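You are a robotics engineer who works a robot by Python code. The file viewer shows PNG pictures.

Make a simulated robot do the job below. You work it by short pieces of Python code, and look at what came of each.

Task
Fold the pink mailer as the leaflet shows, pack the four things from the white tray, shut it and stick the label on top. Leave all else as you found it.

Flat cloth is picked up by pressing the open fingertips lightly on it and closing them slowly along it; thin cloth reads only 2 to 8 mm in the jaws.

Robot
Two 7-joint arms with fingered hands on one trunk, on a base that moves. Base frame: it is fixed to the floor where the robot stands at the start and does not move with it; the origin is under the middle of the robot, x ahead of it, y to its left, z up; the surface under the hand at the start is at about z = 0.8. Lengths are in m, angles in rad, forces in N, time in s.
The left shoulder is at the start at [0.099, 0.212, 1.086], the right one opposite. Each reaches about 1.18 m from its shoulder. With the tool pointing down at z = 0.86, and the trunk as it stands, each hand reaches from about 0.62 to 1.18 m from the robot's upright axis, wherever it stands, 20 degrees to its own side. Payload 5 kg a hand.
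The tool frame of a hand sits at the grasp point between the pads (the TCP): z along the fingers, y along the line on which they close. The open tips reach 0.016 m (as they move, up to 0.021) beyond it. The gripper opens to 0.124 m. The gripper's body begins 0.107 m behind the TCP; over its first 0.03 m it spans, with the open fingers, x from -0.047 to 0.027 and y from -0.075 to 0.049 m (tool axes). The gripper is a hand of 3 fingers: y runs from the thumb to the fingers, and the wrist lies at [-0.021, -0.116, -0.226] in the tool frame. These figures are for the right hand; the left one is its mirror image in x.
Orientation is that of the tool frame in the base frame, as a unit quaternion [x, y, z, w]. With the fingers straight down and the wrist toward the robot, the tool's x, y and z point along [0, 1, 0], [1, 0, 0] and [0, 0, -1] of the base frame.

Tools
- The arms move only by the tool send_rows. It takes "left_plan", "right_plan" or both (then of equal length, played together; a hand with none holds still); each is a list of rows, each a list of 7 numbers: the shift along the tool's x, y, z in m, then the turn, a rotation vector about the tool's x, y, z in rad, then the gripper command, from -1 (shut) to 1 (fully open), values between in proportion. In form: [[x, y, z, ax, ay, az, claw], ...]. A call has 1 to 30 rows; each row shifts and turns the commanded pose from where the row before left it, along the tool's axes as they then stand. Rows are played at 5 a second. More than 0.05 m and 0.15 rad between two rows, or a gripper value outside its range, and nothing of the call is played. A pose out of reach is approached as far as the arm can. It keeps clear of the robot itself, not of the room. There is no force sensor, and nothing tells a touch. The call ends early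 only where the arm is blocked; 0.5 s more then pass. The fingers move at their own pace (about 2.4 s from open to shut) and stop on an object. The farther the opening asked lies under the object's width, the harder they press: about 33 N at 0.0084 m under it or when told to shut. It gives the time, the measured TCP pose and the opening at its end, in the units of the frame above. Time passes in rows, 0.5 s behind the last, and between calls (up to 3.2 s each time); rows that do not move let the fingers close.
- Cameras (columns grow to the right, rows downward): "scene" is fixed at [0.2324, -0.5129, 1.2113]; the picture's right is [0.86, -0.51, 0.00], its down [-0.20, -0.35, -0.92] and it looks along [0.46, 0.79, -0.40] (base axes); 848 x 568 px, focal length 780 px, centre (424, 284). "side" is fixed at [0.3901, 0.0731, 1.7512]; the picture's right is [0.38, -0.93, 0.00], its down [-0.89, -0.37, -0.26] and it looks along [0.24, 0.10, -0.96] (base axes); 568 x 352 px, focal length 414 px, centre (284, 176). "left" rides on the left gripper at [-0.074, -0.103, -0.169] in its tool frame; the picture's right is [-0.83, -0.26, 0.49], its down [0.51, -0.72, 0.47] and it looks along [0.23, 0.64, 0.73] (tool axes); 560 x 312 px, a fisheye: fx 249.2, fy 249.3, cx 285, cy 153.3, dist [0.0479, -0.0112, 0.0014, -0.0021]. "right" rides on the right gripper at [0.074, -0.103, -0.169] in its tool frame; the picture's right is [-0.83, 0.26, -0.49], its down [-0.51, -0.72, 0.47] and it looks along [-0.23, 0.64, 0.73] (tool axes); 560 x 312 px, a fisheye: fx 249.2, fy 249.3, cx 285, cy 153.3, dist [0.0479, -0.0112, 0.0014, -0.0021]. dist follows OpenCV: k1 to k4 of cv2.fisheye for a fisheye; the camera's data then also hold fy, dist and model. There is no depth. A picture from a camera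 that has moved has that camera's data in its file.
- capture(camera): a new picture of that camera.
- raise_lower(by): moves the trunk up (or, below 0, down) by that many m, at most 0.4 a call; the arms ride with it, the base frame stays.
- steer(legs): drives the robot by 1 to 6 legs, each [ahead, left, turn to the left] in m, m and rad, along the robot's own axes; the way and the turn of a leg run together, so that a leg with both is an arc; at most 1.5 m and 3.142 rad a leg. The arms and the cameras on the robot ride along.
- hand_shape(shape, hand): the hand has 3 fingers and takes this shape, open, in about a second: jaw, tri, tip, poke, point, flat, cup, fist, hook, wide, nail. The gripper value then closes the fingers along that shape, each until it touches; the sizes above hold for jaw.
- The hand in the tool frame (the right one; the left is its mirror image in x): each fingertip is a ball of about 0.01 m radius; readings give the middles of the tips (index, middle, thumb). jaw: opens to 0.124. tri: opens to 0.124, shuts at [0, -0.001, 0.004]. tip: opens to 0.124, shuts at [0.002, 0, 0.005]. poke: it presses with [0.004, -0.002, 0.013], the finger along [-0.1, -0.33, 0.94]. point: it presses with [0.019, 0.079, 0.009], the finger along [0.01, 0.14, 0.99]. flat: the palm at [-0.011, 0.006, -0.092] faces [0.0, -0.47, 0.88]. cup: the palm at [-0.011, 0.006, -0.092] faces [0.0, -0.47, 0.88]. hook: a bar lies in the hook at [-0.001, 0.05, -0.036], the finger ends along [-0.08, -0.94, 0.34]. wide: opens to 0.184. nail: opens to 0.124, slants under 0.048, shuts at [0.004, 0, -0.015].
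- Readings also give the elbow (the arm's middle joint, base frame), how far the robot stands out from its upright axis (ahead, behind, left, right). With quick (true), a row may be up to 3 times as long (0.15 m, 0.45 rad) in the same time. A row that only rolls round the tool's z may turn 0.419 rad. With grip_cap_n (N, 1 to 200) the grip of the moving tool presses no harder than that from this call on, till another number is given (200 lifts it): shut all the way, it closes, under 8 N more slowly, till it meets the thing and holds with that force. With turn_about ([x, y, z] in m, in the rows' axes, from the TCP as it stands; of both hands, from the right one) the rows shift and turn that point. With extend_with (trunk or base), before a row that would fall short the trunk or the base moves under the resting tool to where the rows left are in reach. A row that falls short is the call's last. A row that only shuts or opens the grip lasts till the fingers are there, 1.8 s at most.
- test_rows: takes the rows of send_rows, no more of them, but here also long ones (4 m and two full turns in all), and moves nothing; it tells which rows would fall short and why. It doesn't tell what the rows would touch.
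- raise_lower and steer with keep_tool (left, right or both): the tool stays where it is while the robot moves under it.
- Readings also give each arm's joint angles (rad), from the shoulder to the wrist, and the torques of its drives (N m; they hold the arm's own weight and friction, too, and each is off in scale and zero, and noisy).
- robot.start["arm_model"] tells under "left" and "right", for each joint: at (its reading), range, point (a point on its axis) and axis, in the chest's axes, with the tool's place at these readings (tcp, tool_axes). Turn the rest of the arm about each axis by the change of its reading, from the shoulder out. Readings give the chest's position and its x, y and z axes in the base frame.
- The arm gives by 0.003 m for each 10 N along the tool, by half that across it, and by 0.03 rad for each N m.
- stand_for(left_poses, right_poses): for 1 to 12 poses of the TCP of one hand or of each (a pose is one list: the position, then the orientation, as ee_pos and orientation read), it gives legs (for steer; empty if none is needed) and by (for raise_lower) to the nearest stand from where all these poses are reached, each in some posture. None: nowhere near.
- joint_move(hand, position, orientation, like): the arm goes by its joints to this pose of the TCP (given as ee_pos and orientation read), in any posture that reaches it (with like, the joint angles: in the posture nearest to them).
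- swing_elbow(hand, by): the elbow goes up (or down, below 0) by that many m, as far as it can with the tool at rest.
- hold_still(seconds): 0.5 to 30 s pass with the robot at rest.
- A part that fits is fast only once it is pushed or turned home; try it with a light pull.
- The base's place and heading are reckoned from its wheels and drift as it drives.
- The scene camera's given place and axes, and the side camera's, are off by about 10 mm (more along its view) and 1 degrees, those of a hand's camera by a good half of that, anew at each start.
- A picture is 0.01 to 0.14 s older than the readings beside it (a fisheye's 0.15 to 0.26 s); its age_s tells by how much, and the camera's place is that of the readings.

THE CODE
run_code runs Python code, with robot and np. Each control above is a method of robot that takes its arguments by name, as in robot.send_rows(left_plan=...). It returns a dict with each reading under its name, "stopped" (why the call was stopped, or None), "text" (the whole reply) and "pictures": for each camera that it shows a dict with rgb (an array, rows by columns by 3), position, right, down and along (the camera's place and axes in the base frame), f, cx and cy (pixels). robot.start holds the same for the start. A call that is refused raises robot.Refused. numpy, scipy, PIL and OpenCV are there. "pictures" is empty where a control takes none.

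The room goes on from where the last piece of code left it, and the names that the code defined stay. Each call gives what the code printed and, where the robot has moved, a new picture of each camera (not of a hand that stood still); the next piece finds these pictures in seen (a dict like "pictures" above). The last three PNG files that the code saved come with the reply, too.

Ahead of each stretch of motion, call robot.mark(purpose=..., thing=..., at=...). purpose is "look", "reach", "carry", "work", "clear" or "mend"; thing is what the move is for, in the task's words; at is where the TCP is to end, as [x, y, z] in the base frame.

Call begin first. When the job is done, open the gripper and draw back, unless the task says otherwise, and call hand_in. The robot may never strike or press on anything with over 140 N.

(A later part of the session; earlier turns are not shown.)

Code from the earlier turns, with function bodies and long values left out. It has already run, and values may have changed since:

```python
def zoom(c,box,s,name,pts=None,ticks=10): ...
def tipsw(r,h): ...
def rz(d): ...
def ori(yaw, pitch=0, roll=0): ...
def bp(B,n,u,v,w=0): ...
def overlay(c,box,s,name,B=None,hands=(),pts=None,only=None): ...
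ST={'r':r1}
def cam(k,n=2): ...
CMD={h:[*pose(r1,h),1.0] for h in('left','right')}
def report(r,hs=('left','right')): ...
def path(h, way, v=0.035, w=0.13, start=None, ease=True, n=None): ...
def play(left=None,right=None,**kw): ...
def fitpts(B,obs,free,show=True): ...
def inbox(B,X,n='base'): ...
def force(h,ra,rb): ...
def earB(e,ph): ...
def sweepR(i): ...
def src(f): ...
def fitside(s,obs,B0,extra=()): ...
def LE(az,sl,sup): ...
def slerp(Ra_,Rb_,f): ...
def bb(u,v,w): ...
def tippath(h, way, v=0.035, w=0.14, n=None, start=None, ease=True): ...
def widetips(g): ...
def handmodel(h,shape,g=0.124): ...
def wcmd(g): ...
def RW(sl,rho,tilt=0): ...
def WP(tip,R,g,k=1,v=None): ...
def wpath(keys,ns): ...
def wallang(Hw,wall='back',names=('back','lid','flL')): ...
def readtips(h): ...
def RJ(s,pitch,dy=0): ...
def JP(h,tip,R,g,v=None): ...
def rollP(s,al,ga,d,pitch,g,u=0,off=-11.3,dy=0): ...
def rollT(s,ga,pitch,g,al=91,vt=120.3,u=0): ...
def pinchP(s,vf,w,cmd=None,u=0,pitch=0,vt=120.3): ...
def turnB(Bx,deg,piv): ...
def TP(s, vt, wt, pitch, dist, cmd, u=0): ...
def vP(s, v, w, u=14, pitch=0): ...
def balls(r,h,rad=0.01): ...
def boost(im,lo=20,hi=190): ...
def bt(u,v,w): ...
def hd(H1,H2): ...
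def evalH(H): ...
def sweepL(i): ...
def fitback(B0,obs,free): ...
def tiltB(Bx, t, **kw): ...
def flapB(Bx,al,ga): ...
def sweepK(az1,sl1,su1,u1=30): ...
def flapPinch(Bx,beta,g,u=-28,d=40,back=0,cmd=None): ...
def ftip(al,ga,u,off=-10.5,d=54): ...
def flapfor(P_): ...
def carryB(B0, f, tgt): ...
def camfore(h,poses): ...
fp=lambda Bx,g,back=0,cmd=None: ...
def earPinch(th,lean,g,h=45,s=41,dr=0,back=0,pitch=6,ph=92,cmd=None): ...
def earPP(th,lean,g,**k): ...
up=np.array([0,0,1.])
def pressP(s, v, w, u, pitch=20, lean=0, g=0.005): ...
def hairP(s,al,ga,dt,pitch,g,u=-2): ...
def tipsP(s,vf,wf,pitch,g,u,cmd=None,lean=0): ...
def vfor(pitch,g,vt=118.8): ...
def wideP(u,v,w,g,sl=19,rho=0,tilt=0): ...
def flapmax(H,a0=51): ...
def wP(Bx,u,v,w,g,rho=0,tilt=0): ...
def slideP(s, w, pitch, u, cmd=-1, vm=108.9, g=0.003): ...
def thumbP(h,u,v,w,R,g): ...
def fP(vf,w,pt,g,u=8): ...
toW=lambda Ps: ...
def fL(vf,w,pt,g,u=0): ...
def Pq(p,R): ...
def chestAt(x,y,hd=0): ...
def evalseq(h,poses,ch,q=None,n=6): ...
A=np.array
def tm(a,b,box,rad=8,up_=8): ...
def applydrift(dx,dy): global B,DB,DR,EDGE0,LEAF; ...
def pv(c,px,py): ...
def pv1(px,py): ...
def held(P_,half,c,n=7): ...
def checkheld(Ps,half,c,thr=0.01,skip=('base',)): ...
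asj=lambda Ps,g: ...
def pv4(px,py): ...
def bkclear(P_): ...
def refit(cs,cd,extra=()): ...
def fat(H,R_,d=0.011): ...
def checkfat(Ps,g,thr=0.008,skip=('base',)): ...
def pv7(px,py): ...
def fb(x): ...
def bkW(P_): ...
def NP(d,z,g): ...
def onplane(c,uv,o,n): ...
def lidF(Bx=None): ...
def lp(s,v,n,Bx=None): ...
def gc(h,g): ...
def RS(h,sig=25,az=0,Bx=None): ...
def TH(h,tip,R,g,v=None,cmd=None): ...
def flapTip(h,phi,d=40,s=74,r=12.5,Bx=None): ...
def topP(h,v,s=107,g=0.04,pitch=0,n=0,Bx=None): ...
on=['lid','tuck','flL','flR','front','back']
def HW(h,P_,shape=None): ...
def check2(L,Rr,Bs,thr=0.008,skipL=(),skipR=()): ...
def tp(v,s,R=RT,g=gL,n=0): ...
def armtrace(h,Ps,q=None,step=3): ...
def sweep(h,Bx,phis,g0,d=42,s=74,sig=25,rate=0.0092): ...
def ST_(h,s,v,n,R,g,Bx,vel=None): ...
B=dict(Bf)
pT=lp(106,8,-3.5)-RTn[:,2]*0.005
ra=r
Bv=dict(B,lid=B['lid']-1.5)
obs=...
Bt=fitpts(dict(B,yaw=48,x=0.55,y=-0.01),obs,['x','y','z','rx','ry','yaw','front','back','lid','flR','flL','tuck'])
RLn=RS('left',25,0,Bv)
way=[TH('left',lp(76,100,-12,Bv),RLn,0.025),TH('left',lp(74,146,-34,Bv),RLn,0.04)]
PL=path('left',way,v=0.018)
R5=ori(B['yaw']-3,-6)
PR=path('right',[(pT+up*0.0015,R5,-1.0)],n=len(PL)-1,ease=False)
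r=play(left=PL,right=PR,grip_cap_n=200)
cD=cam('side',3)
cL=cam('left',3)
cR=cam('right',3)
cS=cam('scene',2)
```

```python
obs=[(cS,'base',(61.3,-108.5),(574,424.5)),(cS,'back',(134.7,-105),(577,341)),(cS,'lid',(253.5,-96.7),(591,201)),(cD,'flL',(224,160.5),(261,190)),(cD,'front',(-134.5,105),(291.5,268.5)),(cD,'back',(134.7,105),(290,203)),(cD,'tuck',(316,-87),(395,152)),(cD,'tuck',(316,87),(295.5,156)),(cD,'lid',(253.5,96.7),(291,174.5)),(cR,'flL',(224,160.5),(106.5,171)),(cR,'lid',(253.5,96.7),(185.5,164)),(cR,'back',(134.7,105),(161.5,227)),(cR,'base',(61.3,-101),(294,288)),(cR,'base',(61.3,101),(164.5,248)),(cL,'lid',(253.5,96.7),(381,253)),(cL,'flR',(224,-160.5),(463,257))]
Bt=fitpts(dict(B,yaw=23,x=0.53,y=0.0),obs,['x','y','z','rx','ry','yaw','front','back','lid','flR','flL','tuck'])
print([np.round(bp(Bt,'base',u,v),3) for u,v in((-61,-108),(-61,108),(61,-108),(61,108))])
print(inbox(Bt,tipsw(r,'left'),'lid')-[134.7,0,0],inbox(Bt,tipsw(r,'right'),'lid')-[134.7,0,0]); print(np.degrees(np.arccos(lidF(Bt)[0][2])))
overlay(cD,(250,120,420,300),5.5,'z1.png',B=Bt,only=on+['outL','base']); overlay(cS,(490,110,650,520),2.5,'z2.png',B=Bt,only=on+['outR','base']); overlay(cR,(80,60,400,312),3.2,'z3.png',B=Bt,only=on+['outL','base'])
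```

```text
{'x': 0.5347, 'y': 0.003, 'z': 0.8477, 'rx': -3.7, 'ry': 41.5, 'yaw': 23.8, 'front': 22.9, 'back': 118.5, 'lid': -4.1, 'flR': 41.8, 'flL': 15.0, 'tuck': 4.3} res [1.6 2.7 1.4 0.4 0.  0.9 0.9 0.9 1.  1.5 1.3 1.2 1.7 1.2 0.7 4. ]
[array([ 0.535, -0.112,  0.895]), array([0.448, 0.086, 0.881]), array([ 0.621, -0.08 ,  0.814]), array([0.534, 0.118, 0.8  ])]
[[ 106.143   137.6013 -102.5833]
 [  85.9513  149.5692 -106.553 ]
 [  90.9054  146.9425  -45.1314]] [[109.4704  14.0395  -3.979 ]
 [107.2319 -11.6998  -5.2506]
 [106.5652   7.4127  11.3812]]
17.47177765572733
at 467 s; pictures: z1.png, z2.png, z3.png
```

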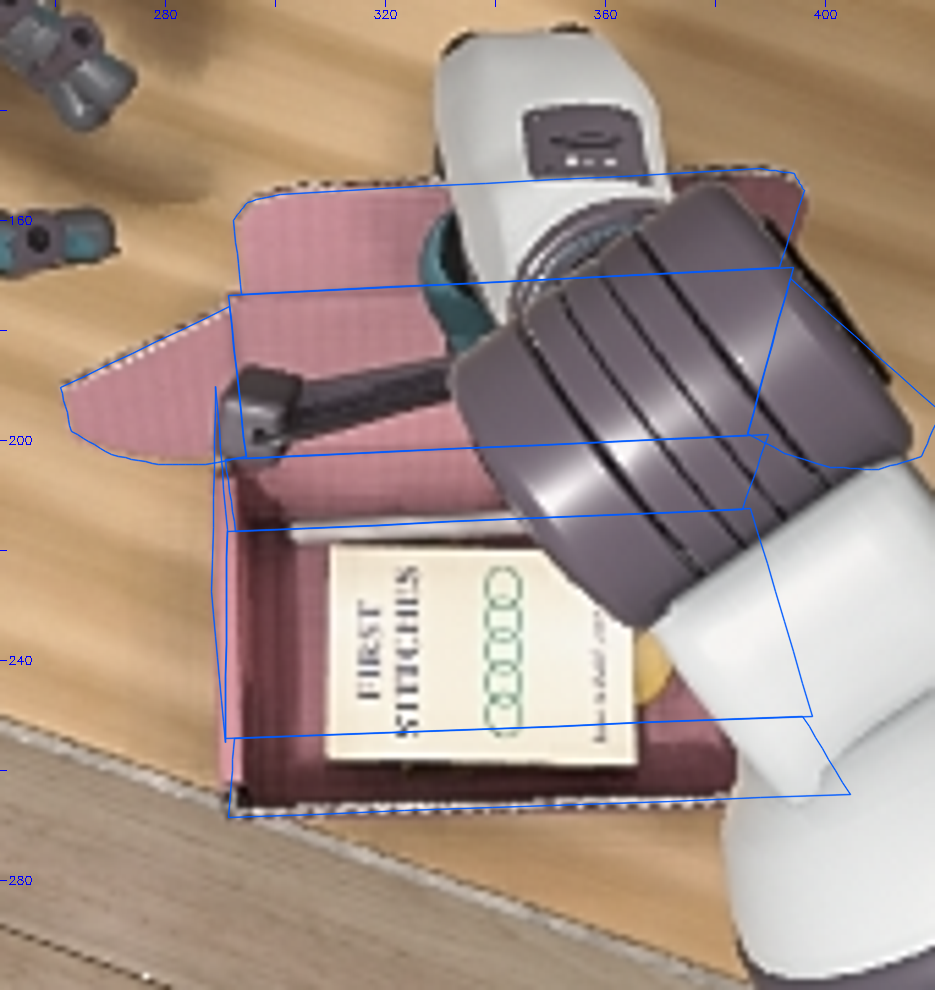

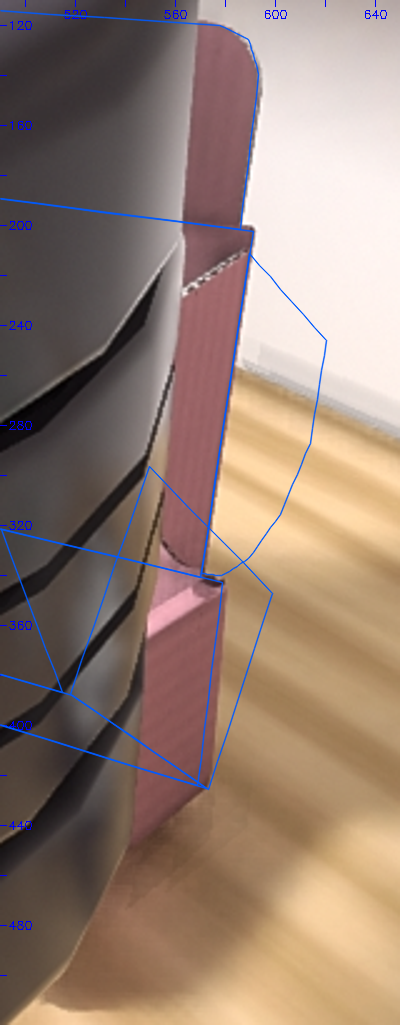

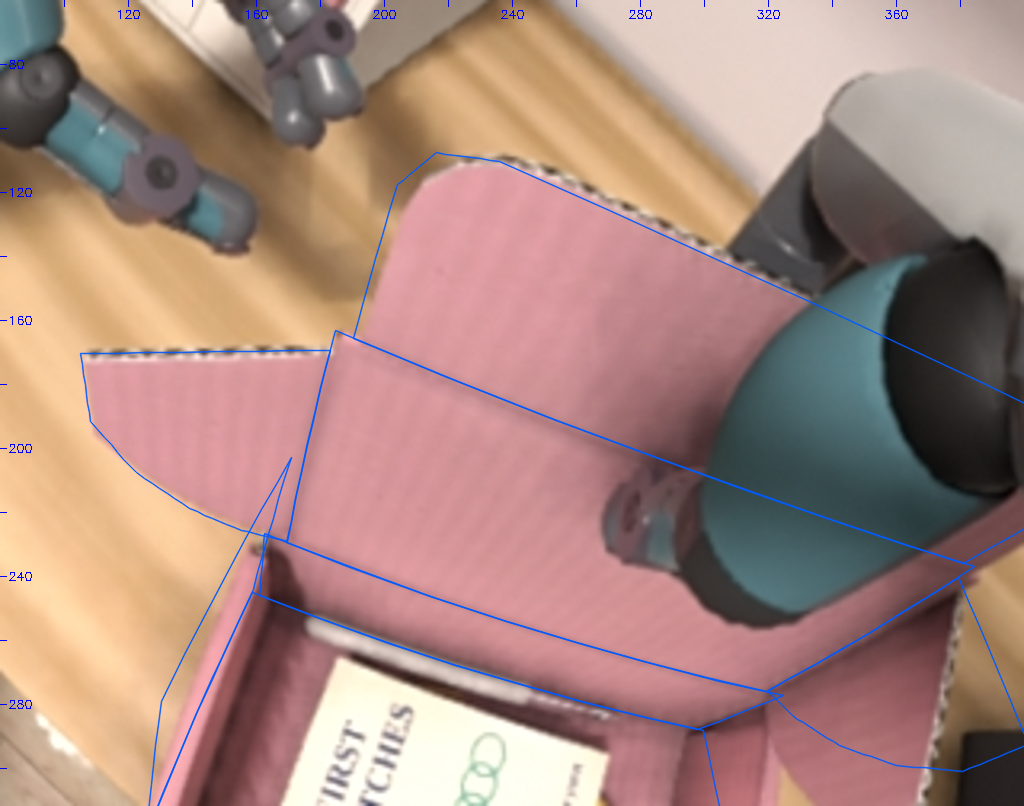

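```python
p0,R0,_=CMD['right']; R1=ori(11,6,3.7)
Ps=path('right',[(p0+up*0.007,slerp(R0,R1,0.3),-1.0),(p0+up*0.008,R1,-1.0),(p0+up*0.001,R1,-1.0,0.004)],v=0.006,w=0.06)
print(len(Ps))
robot.mark(purpose='mend',thing='pink mailer',at=[float(v) for v in Ps[-1][0]])
r=play(right=Ps)
print(force('right',ra,r),r['right_fingertips'])
cD=cam('side',3); cL=cam('left',3); cR=cam('right',3); cS=cam('scene',2)
overlay(cD,(230,110,450,290),4.5,'z1.png',B=Bv,only=on+['outL']); overlay(cL,(160,60,560,312),2.5,'z3.png',B=Bv,only=on+['outL']); overlay(cR,(80,60,400,312),3.2,'z2.png',B=Bv,only=on+['outL','inL'])
```

```text
7
right p [0.6143 0.0549 0.9856] err mm [-1.6 -1.4 -1.3] deg [-0.2 -0.1  0.3] w 0.0 q [ 2.26  0.41 -1.41  1.56  1.03 -1.27  1.02] tq [67.91, 0.88, 21.12, -0.4, -0.74, 1.0, 0.16]
t 469.0 stopped None chest [-0.189, -0.0149, 1.0974]
[-3.1 -1.2  1.2] [[0.0083, 0.0057, 0.0045], [-0.01, 0.0048, 0.004], [0.0038, -0.0111, 0.0032]]
at 469 s; pictures: scene, right, side, z1.png, z3.png, z2.png
```

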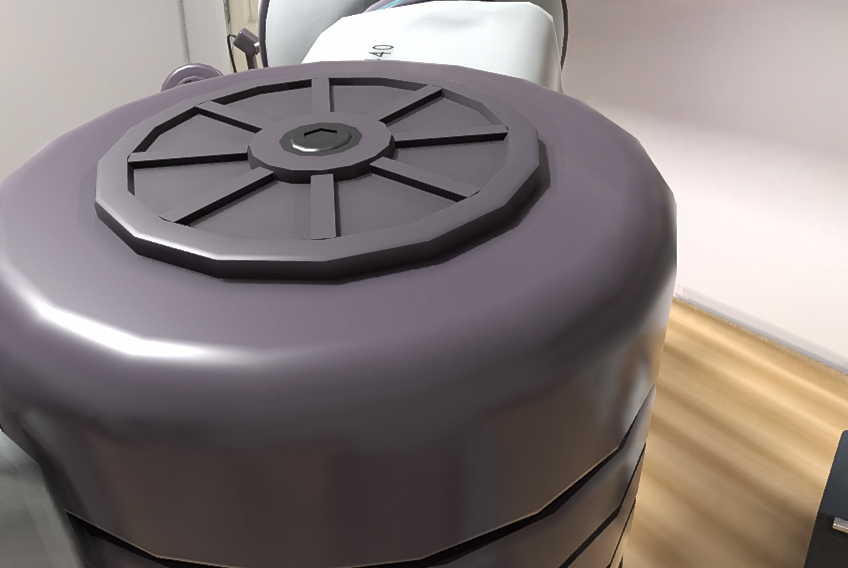

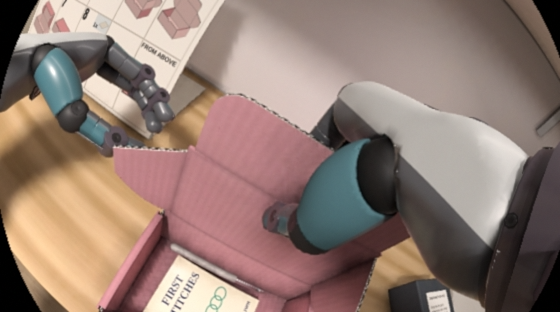

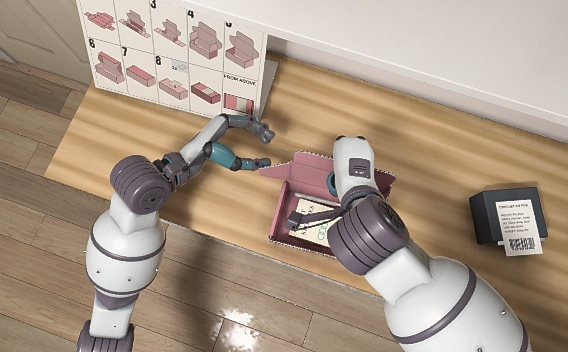

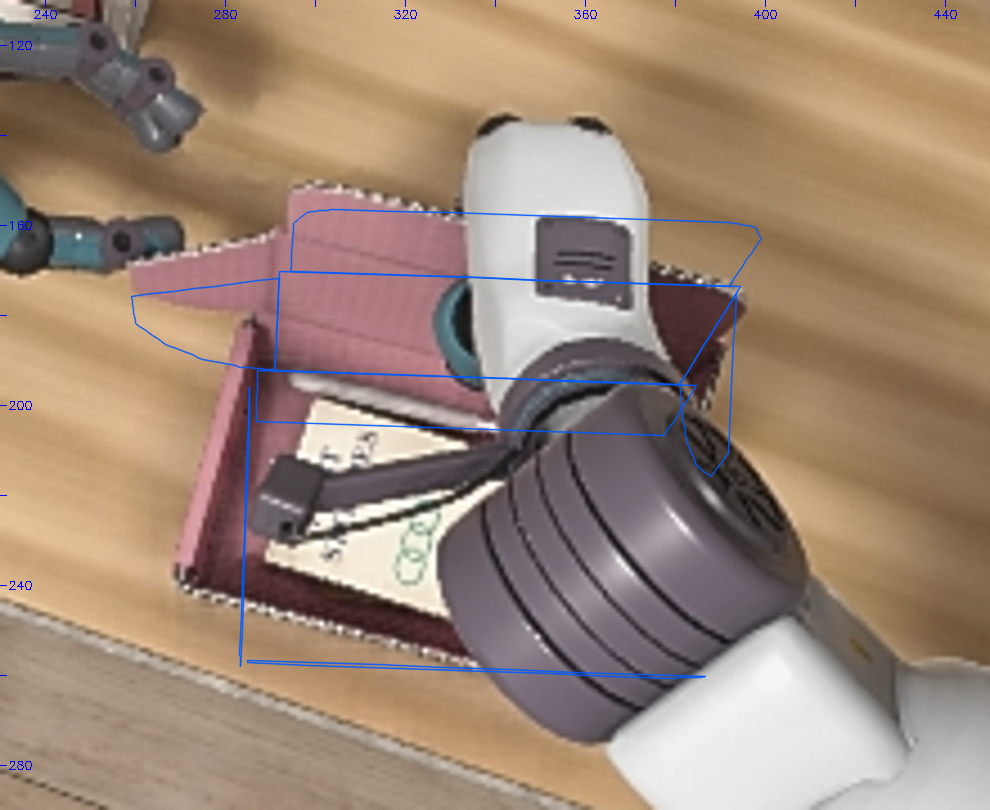

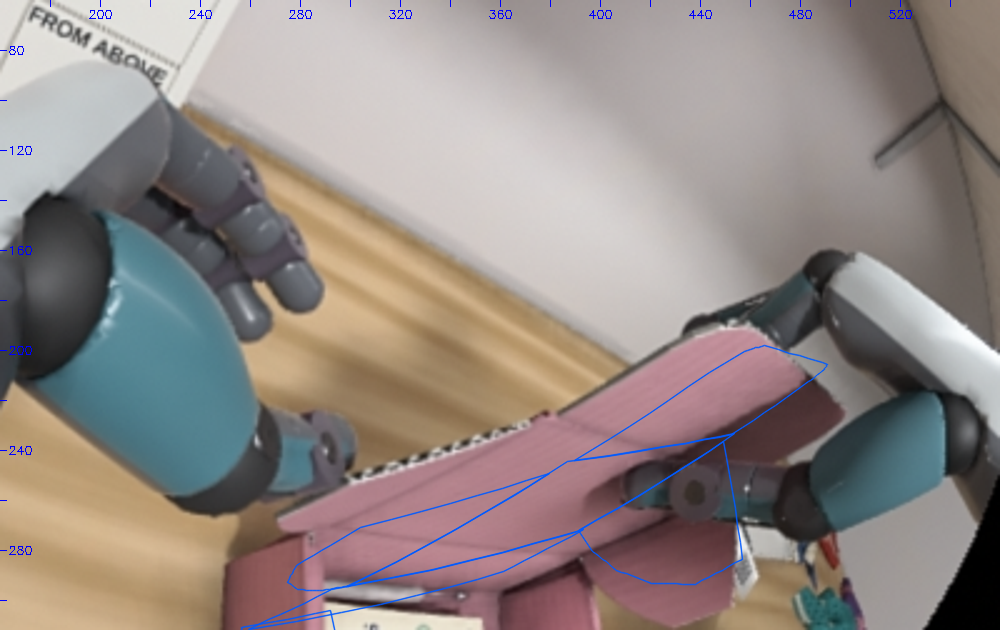

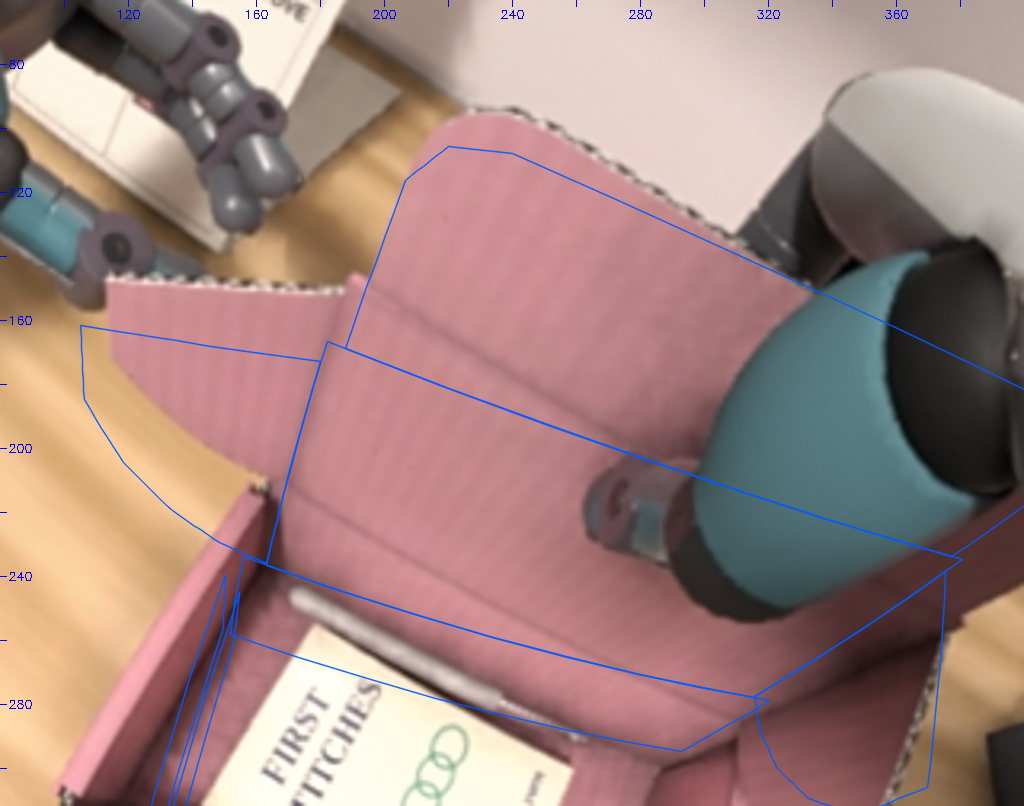

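```python
obs=[(cD,'flL',(224,160.5),(259,168.5)),(cD,'front',(-134.5,105),(269.5,241)),(cD,'back',(134.7,105),(286,180)),(cD,'tuck',(316,-87),(394.5,175.5)),(cD,'tuck',(316,87),(295.5,151.5)),(cD,'lid',(253.5,96.7),(291,161)),(cR,'flL',(224,160.5),(113.5,146)),(cR,'lid',(253.5,96.7),(189.5,145)),(cR,'back',(134.7,105),(163.5,208)),(cR,'base',(61.3,-101),(286,299)),(cR,'lid',(253.5,-96.7),(381,256)),(cL,'lid',(253.5,96.7),(378,224.5)),(cL,'flL',(224,160.5),(299.5,251.5)),(cL,'flL',(192,160.5),(271,267)),(cL,'flR',(224,-160.5),(457,283))]
Bf=fitpts(dict(B,yaw=7,x=0.54,y=0.04,front=85),obs,['x','y','yaw','back','lid','flR','flL','tuck'])
Bt=fitpts(Bf,obs,['x','y','z','rx','yaw','back','lid','flR','flL','tuck'])
for Bx in (Bf,Bt):
    print([np.round(bp(Bx,'base',u,v),3) for u,v in((-61,-108),(-61,108),(61,-108),(61,108))]); print('lean',np.degrees(np.arccos(lidF(Bx)[0][2])))
print(inbox(Bf,tipsw(r,'left'),'lid')-[134.7,0,0],inbox(Bf,tipsw(r,'right'),'lid')-[134.7,0,0],inbox(Bf,tipsw(r,'right')))
overlay(cD,(250,120,420,300),5.5,'z1.png',B=Bf,only=on+['outL','base']); overlay(cL,(200,160,520,312),3.2,'z2.png',B=Bf,only=on+['outL','base']); overlay(cR,(80,60,400,312),3.2,'z3.png',B=Bf,only=on+['outL','base'])
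```

```text
{'x': 0.5411, 'y': 0.042, 'yaw': 7.7, 'back': 82.8, 'lid': 5.1, 'flR': 37.4, 'flL': 20.1, 'tuck': 3.0} res [0.5 1.4 2.  0.4 1.6 0.3 3.  2.6 0.7 1.9 2.  2.  0.5 3.4 3.5]
{'x': 0.5417, 'y': 0.0421, 'z': 0.801, 'rx': 0.1, 'yaw': 7.6, 'back': 83.5, 'lid': 4.1, 'flR': 37.2, 'flL': 20.1, 'tuck': 3.3} res [0.4 1.6 1.9 0.5 1.7 0.5 2.9 2.7 1.  1.9 2.3 1.7 0.7 3.2 3.1]
[array([ 0.495, -0.073,  0.802]), array([0.466, 0.141, 0.802]), array([ 0.616, -0.057,  0.802]), array([0.587, 0.157, 0.802])]
lean 2.1489940407669206
[array([ 0.496, -0.073,  0.801]), array([0.467, 0.141, 0.801]), array([ 0.616, -0.057,  0.801]), array([0.588, 0.157, 0.801])]
lean 2.4177430753059697
[[ 68.4359 153.4296 -59.5158]
 [ 47.0728 163.0506 -55.3034]
 [ 67.6313 145.5984   0.2335]] [[107.8899  11.906   -5.2963]
 [107.1902  -6.4079  -5.5413]
 [106.521    6.3801  11.1892]] [[ 79.8401  11.906  180.4363]
 [ 80.0587  -6.4079 179.728 ]
 [ 63.3149   6.3801 179.6866]]
at 469 s; pictures: z1.png, z2.png, z3.png
```

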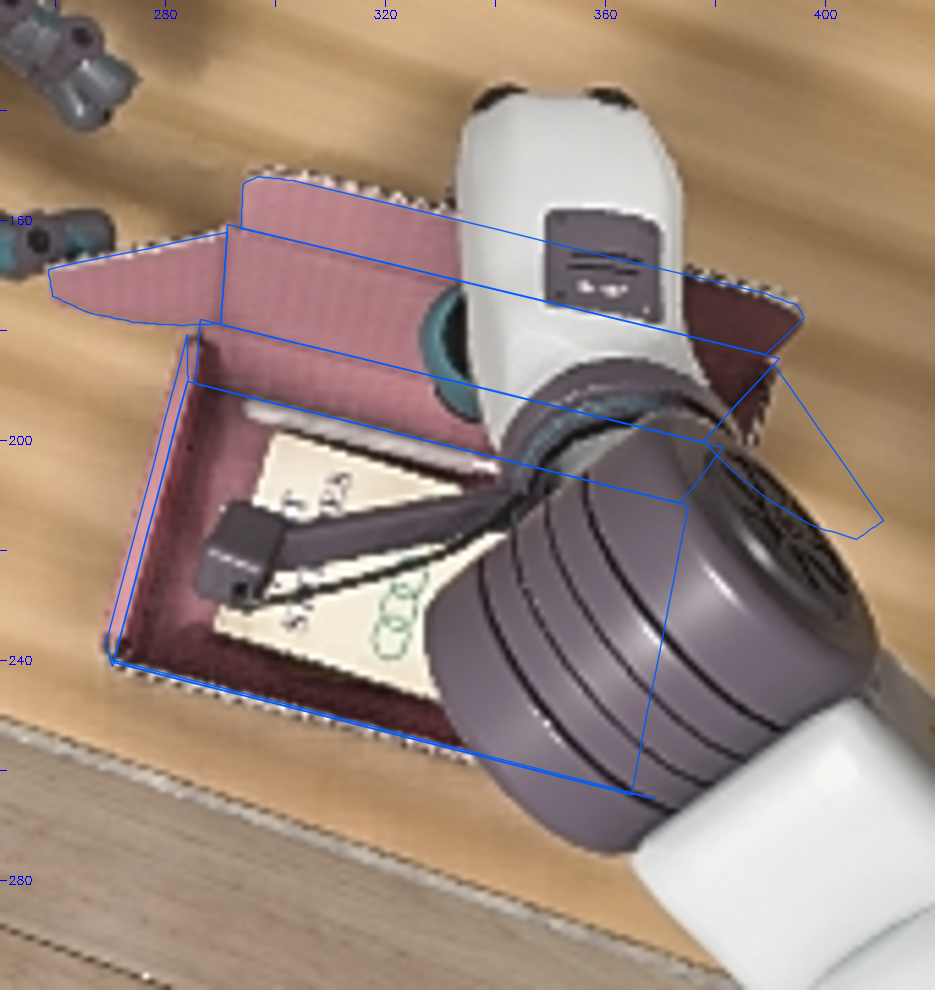

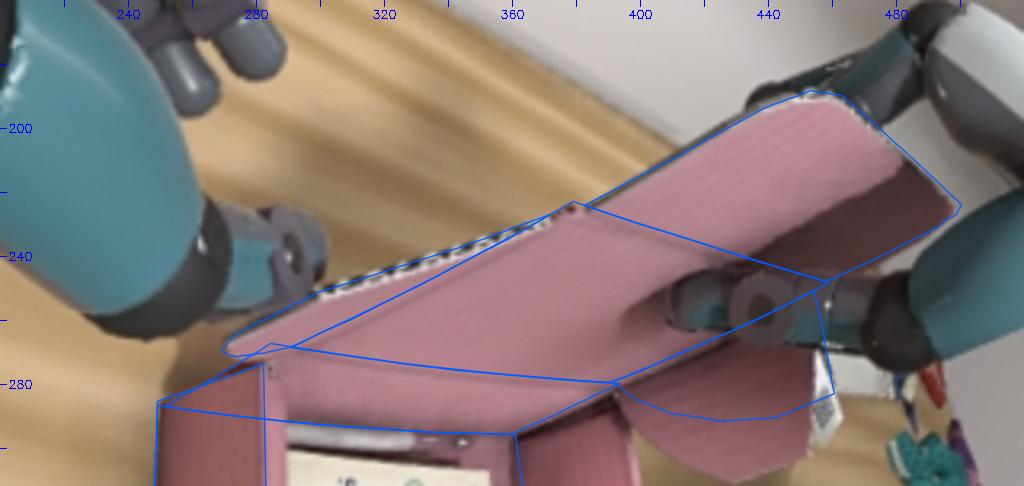

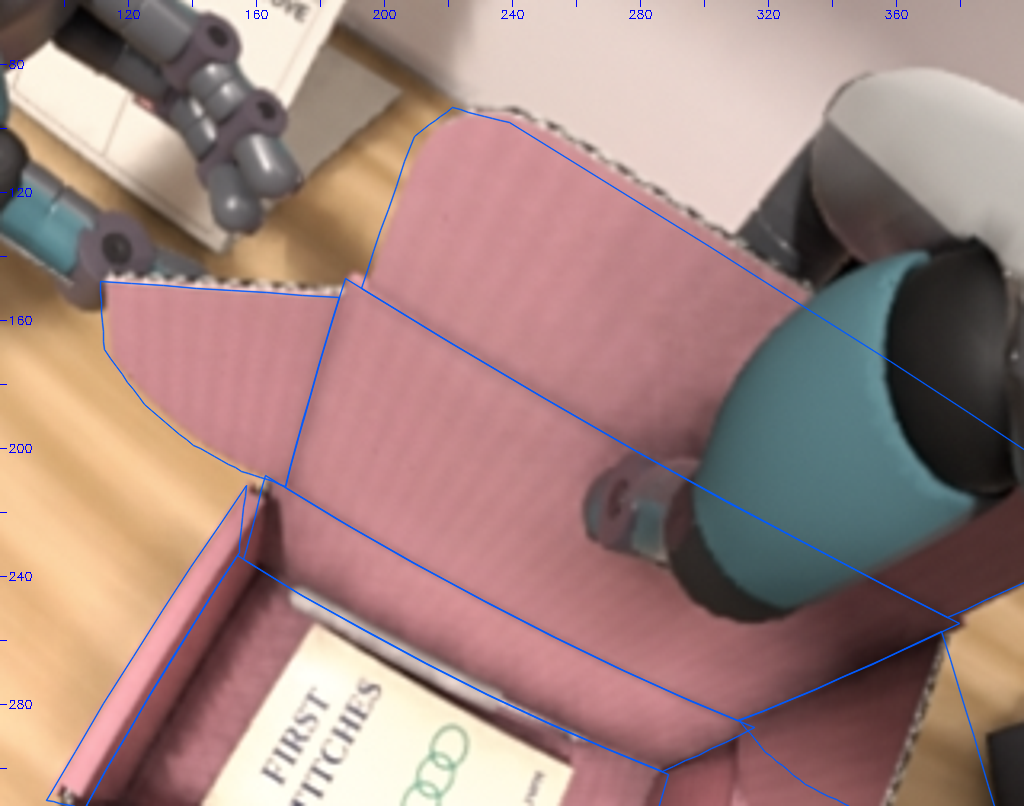

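```python
B=dict(Bf,flR=93); uu=rz(B['yaw'])@A([1,0,0]); vv=rz(B['yaw'])@A([0,1,0])
p0,R0,_=CMD['right']; ra=ST['r']
Ps=[(p0+uu*du-up*dz,rz(dy)@R0,-1.0) for du,dz,dy in((0.0015,0.005,0),(0.004,0.009,-1),(0.0065,0.012,-2),(0.007,0.014,-3))]
robot.mark(purpose='work',thing='lid of the pink mailer',at=[float(v) for v in Ps[-1][0]])
r=play(right=Ps); print(force('right',ra,r),r['right_fingertips'])
cD=cam('side',3); cL=cam('left',3); cR=cam('right',3)
Bv=dict(B,lid=B['lid']-3.7)
overlay(cD,(250,120,420,300),5.5,'z1.png',B=Bv,only=on+['outL','base']); overlay(cL,(200,160,520,312),3.2,'z2.png',B=Bv,only=on+['outL','base']); overlay(cR,(80,60,400,312),3.2,'z3.png',B=Bv,only=on+['outL','base'])
```

```text
right p [0.6226 0.0581 0.9845] err mm [-0.3  0.9 11.6] deg [ 0.4 -0.1  0.3] w 0.0 q [ 2.25  0.39 -1.41  1.54  1.   -1.29  1.06] tq [45.35, 0.74, 8.43, 1.51, 0.78, -0.44, -0.19]
t 470.4 stopped None chest [-0.1895, -0.0133, 1.0974]
[-5.4 -3.8 25.1] [[0.0077, 0.0062, 0.0059], [-0.0151, 0.0052, 0.0041], [0.0022, -0.0105, 0.0029]]
at 470 s; pictures: scene, right, side, z1.png, z2.png, z3.png
```

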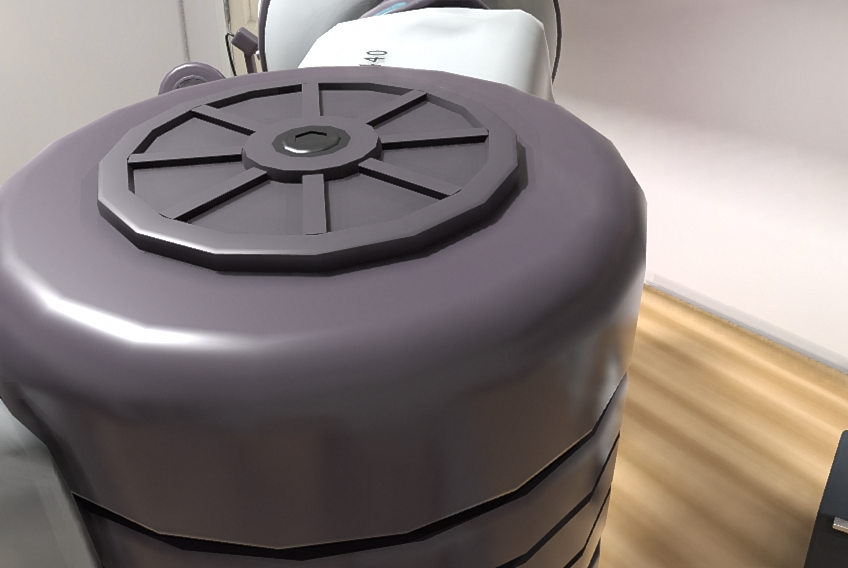

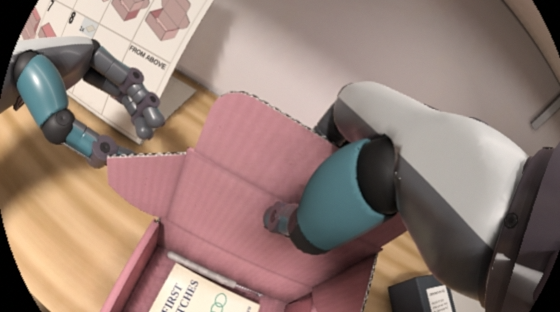

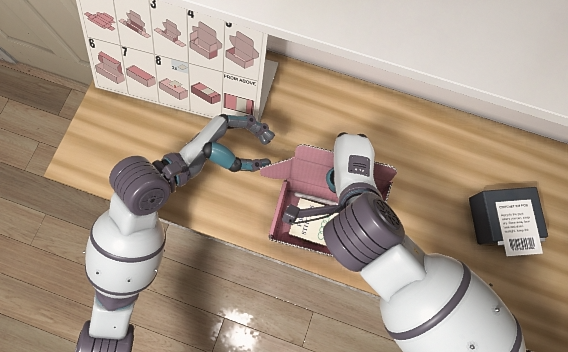

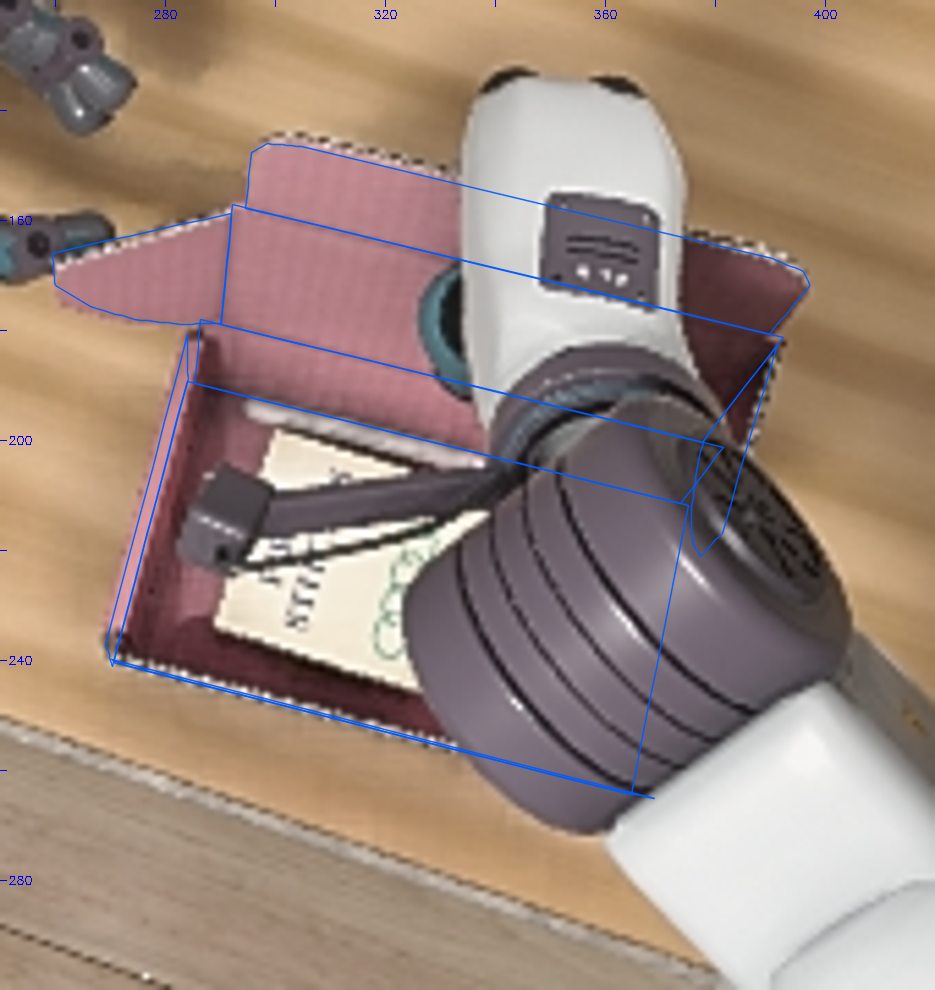

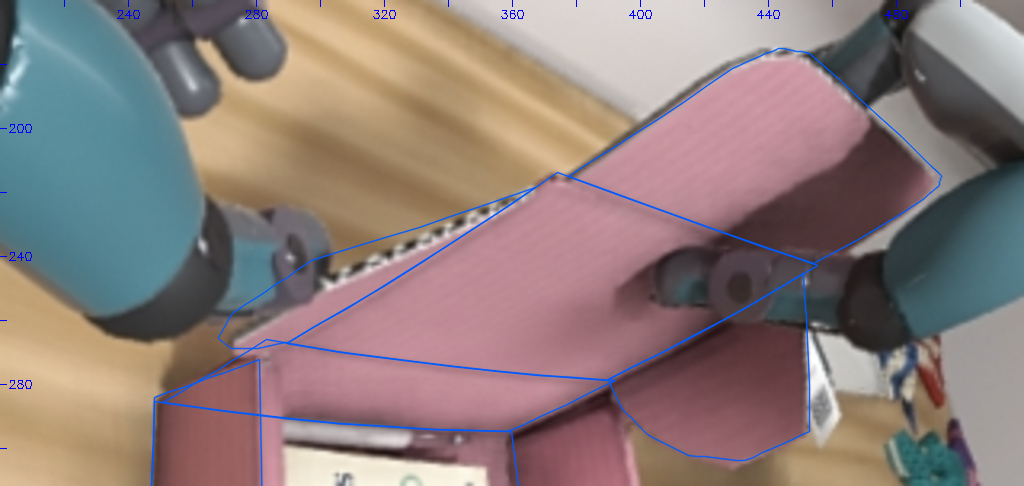

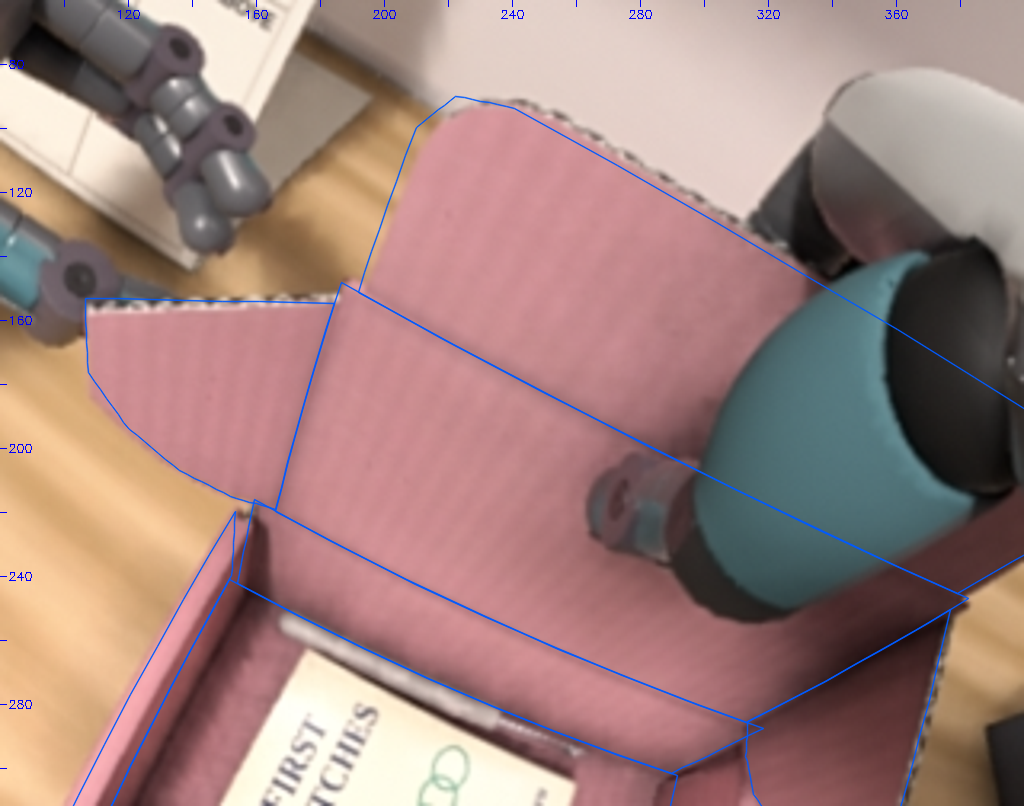

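```python
Bv=dict(Bv,x=Bv['x']-0.002*uu[0],y=Bv['y']-0.002*uu[1])
Rn=RS('left',25,3,Bv); Rs=CMD['left'][1]
ph_=[25,35,47,60,75]
PL1=[TH('left',flapTip('left',ph,47,70,Bx=Bv),slerp(Rs,Rn,min(1,(i+1)/4)),0.04) for i,ph in enumerate(ph_)]
check2(PL1,None,[dict(Bv,flL=p_) for p_ in ph_],thr=0.003)
robot.mark(purpose='work',thing='left lid flap of the pink mailer',at=[float(v) for v in PL1[-1][0]])
rb=ST['r']
r=play(left=PL1)
print(force('right',ra,r),force('left',rb,r),r['left_fingertips'],r['right_fingertips']); report(r,['right'])
cD=cam('side',2); cL=cam('left',2); cR=cam('right',2)
Bx=dict(Bv,flL=75)
overlay(cD,(250,120,420,300),5.5,'z1.png',B=Bx,only=on+['outL','base']); overlay(cR,(80,60,400,312),3.2,'z3.png',B=Bx,only=on+['outL','base'])
```

```text
left 5 {'thumb/flL': (1.0, 0)}
   q range [ 1.24  0.44 -0.03  1.73  0.98 -1.29  0.95] [ 1.25  0.45 -0.01  1.77  1.09 -1.26  1.03]
right 5 {'thumb/lid': (-6.6, 0)}
   q range [ 2.24  0.39 -1.42  1.54  0.99 -1.29  1.07] [ 2.24  0.39 -1.42  1.54  0.99 -1.29  1.07]
camfore 112 112
left p [0.585  0.1762 0.9474] err mm [-2.6  0.2  0. ] deg [-0.2 -0.2  0.1] w 0.0404 q [ 1.23  0.44 -0.02  1.78  1.07 -1.29  0.97] tq [33.74, 11.07, 8.85, 11.57, 0.68, 1.79, -0.14]
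t 471.9 stopped None chest [-0.1895, -0.0131, 1.0973]
[-5.2 -3.  24.3] [-0.7  2.2  0.4] [[-0.0078, 0.0288, 0.0056], [0.016, 0.0288, 0.0051], [0.0013, -0.0312, 0.0037]] [[0.0077, 0.0062, 0.0059], [-0.0151, 0.0052, 0.0041], [0.0022, -0.0105, 0.0029]]
right p [0.6221 0.058  0.9845] err mm [-0.8  0.8 11.6] deg [ 0.4 -0.1  0.2] w 0.0 q [ 2.25  0.39 -1.41  1.54  1.   -1.29  1.06] tq [46.07, -0.02, 9.42, -0.05, 0.75, -0.59, -0.18]
t 471.9 stopped None chest [-0.1895, -0.0131, 1.0973]
at 472 s; pictures: scene, left, side, z1.png, z3.png
```

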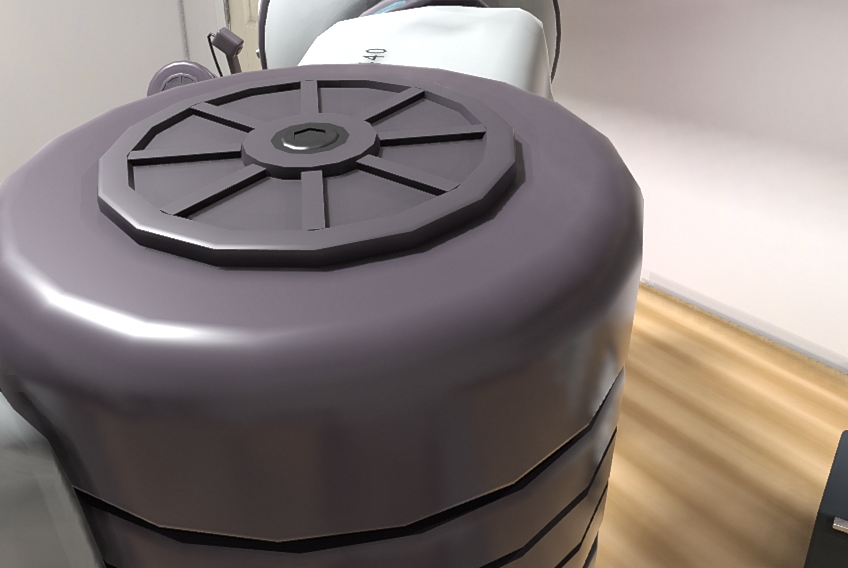

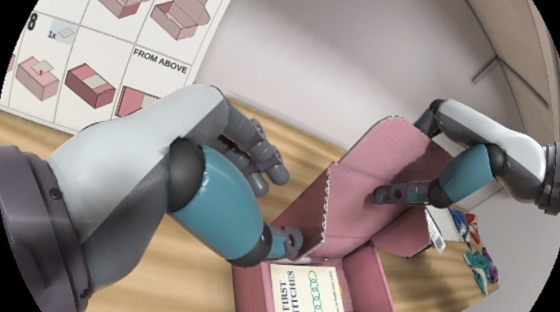

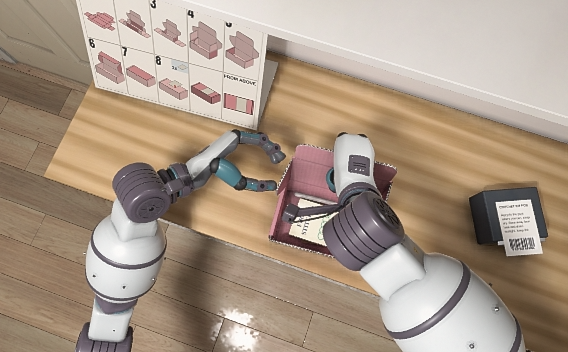

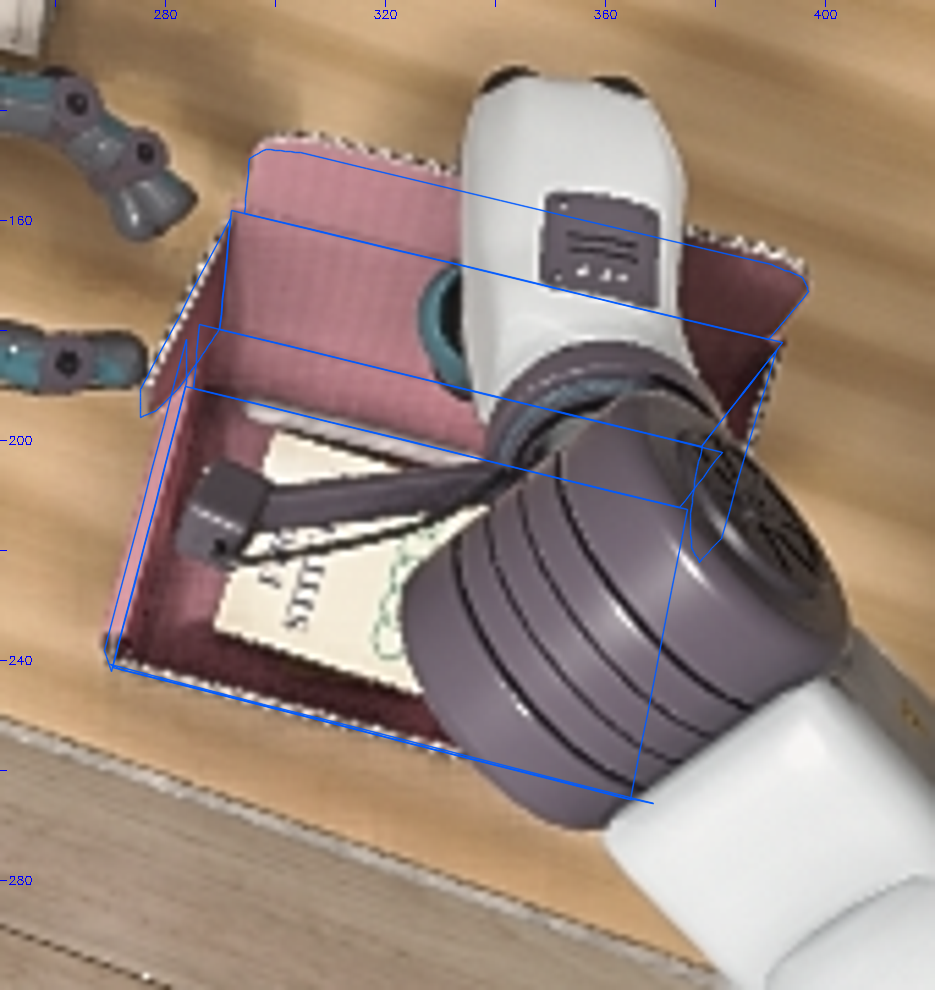

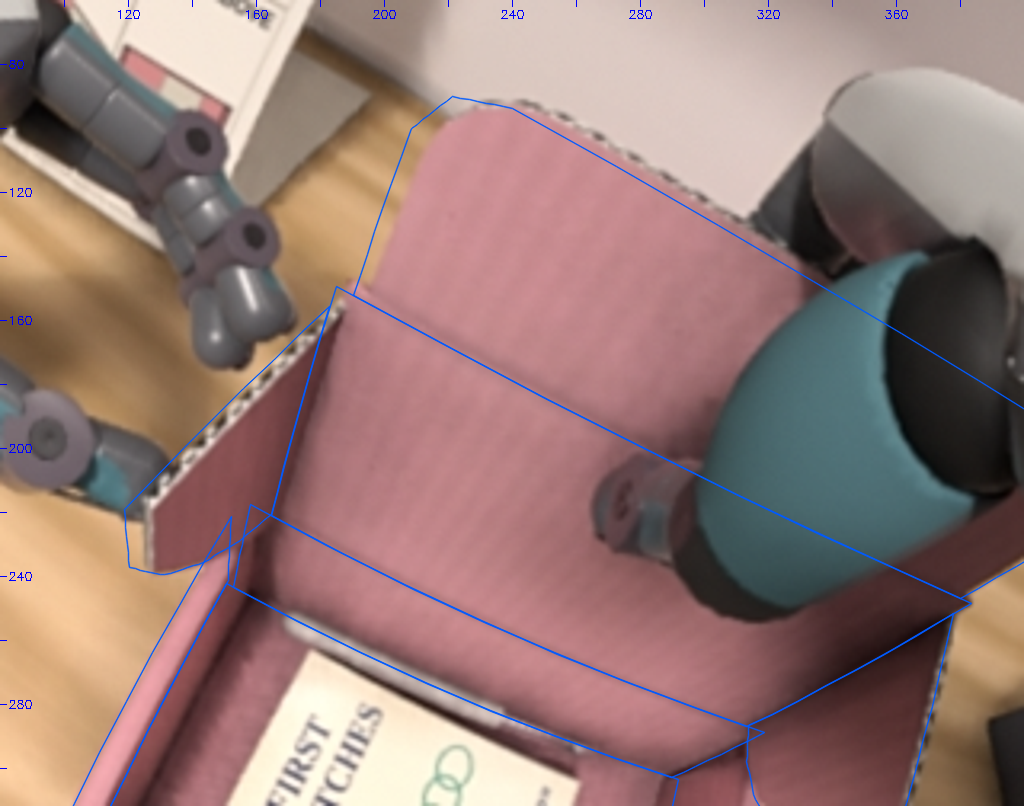

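```python
Bv=dict(Bv,x=Bv['x']+0.001*uu[0],y=Bv['y']+0.001*uu[1])
PL1,Bs,g=sweep('left',Bv,[86,100,114,127,139,149,156,160],0.044,d=45,s=71)
robot.mark(purpose='work',thing='left lid flap of the pink mailer',at=[float(v) for v in PL1[-1][0]])
r=play(left=PL1,grip_cap_n=12)
print(force('right',ra,r),force('left',rb,r),r['left_fingertips'],r['right_fingertips']); report(r,['right'])
print(inbox(Bv,tipsw(r,'left'),'lid')-[134.7,0,0])
cD=cam('side',2); cL=cam('left',2); cR=cam('right',2)
Bx=dict(Bv,flL=160)
overlay(cL,(180,80,460,312),3.6,'z1.png',B=Bx,only=on+['outL','base']); overlay(cR,(80,60,400,312),3.2,'z3.png',B=Bx,only=on+['outL','base'])
```

```text
left p [0.5996 0.1138 0.9492] err mm [-2.4  0.3  1.3] deg [-0.1 -0.2  0.2] w 0.0273 q [ 1.28  0.38 -0.1   1.74  1.03 -1.27  0.98] tq [35.6, 6.83, 8.71, 12.57, 1.02, 1.97, -0.15]
t 474.2 stopped None chest [-0.1894, -0.0131, 1.0973]
[-6.4 -3.1 24.8] [-1.4  5.3 -0.4] [[-0.0076, 0.0178, 0.0035], [0.0155, 0.0204, 0.0039], [-0.0001, -0.017, 0.0004]] [[0.009, 0.0056, 0.0062], [-0.0151, 0.0052, 0.0041], [0.0022, -0.0105, 0.0029]]
right p [0.6221 0.0573 0.9838] err mm [-0.8  0.1 10.9] deg [ 0.4 -0.1  0.2] w 0.0 q [ 2.25  0.39 -1.41  1.54  1.   -1.29  1.06] tq [45.33, 0.22, 9.53, -0.27, 0.47, -0.55, -0.3]
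t 474.2 stopped None chest [-0.1894, -0.0131, 1.0973]
[[ 79.4866  57.0405  -8.2568]
 [ 58.3731  66.4062 -10.9089]
 [ 73.8445  62.8805  26.542 ]]
at 475 s; pictures: scene, left, side, z1.png, z3.png
```

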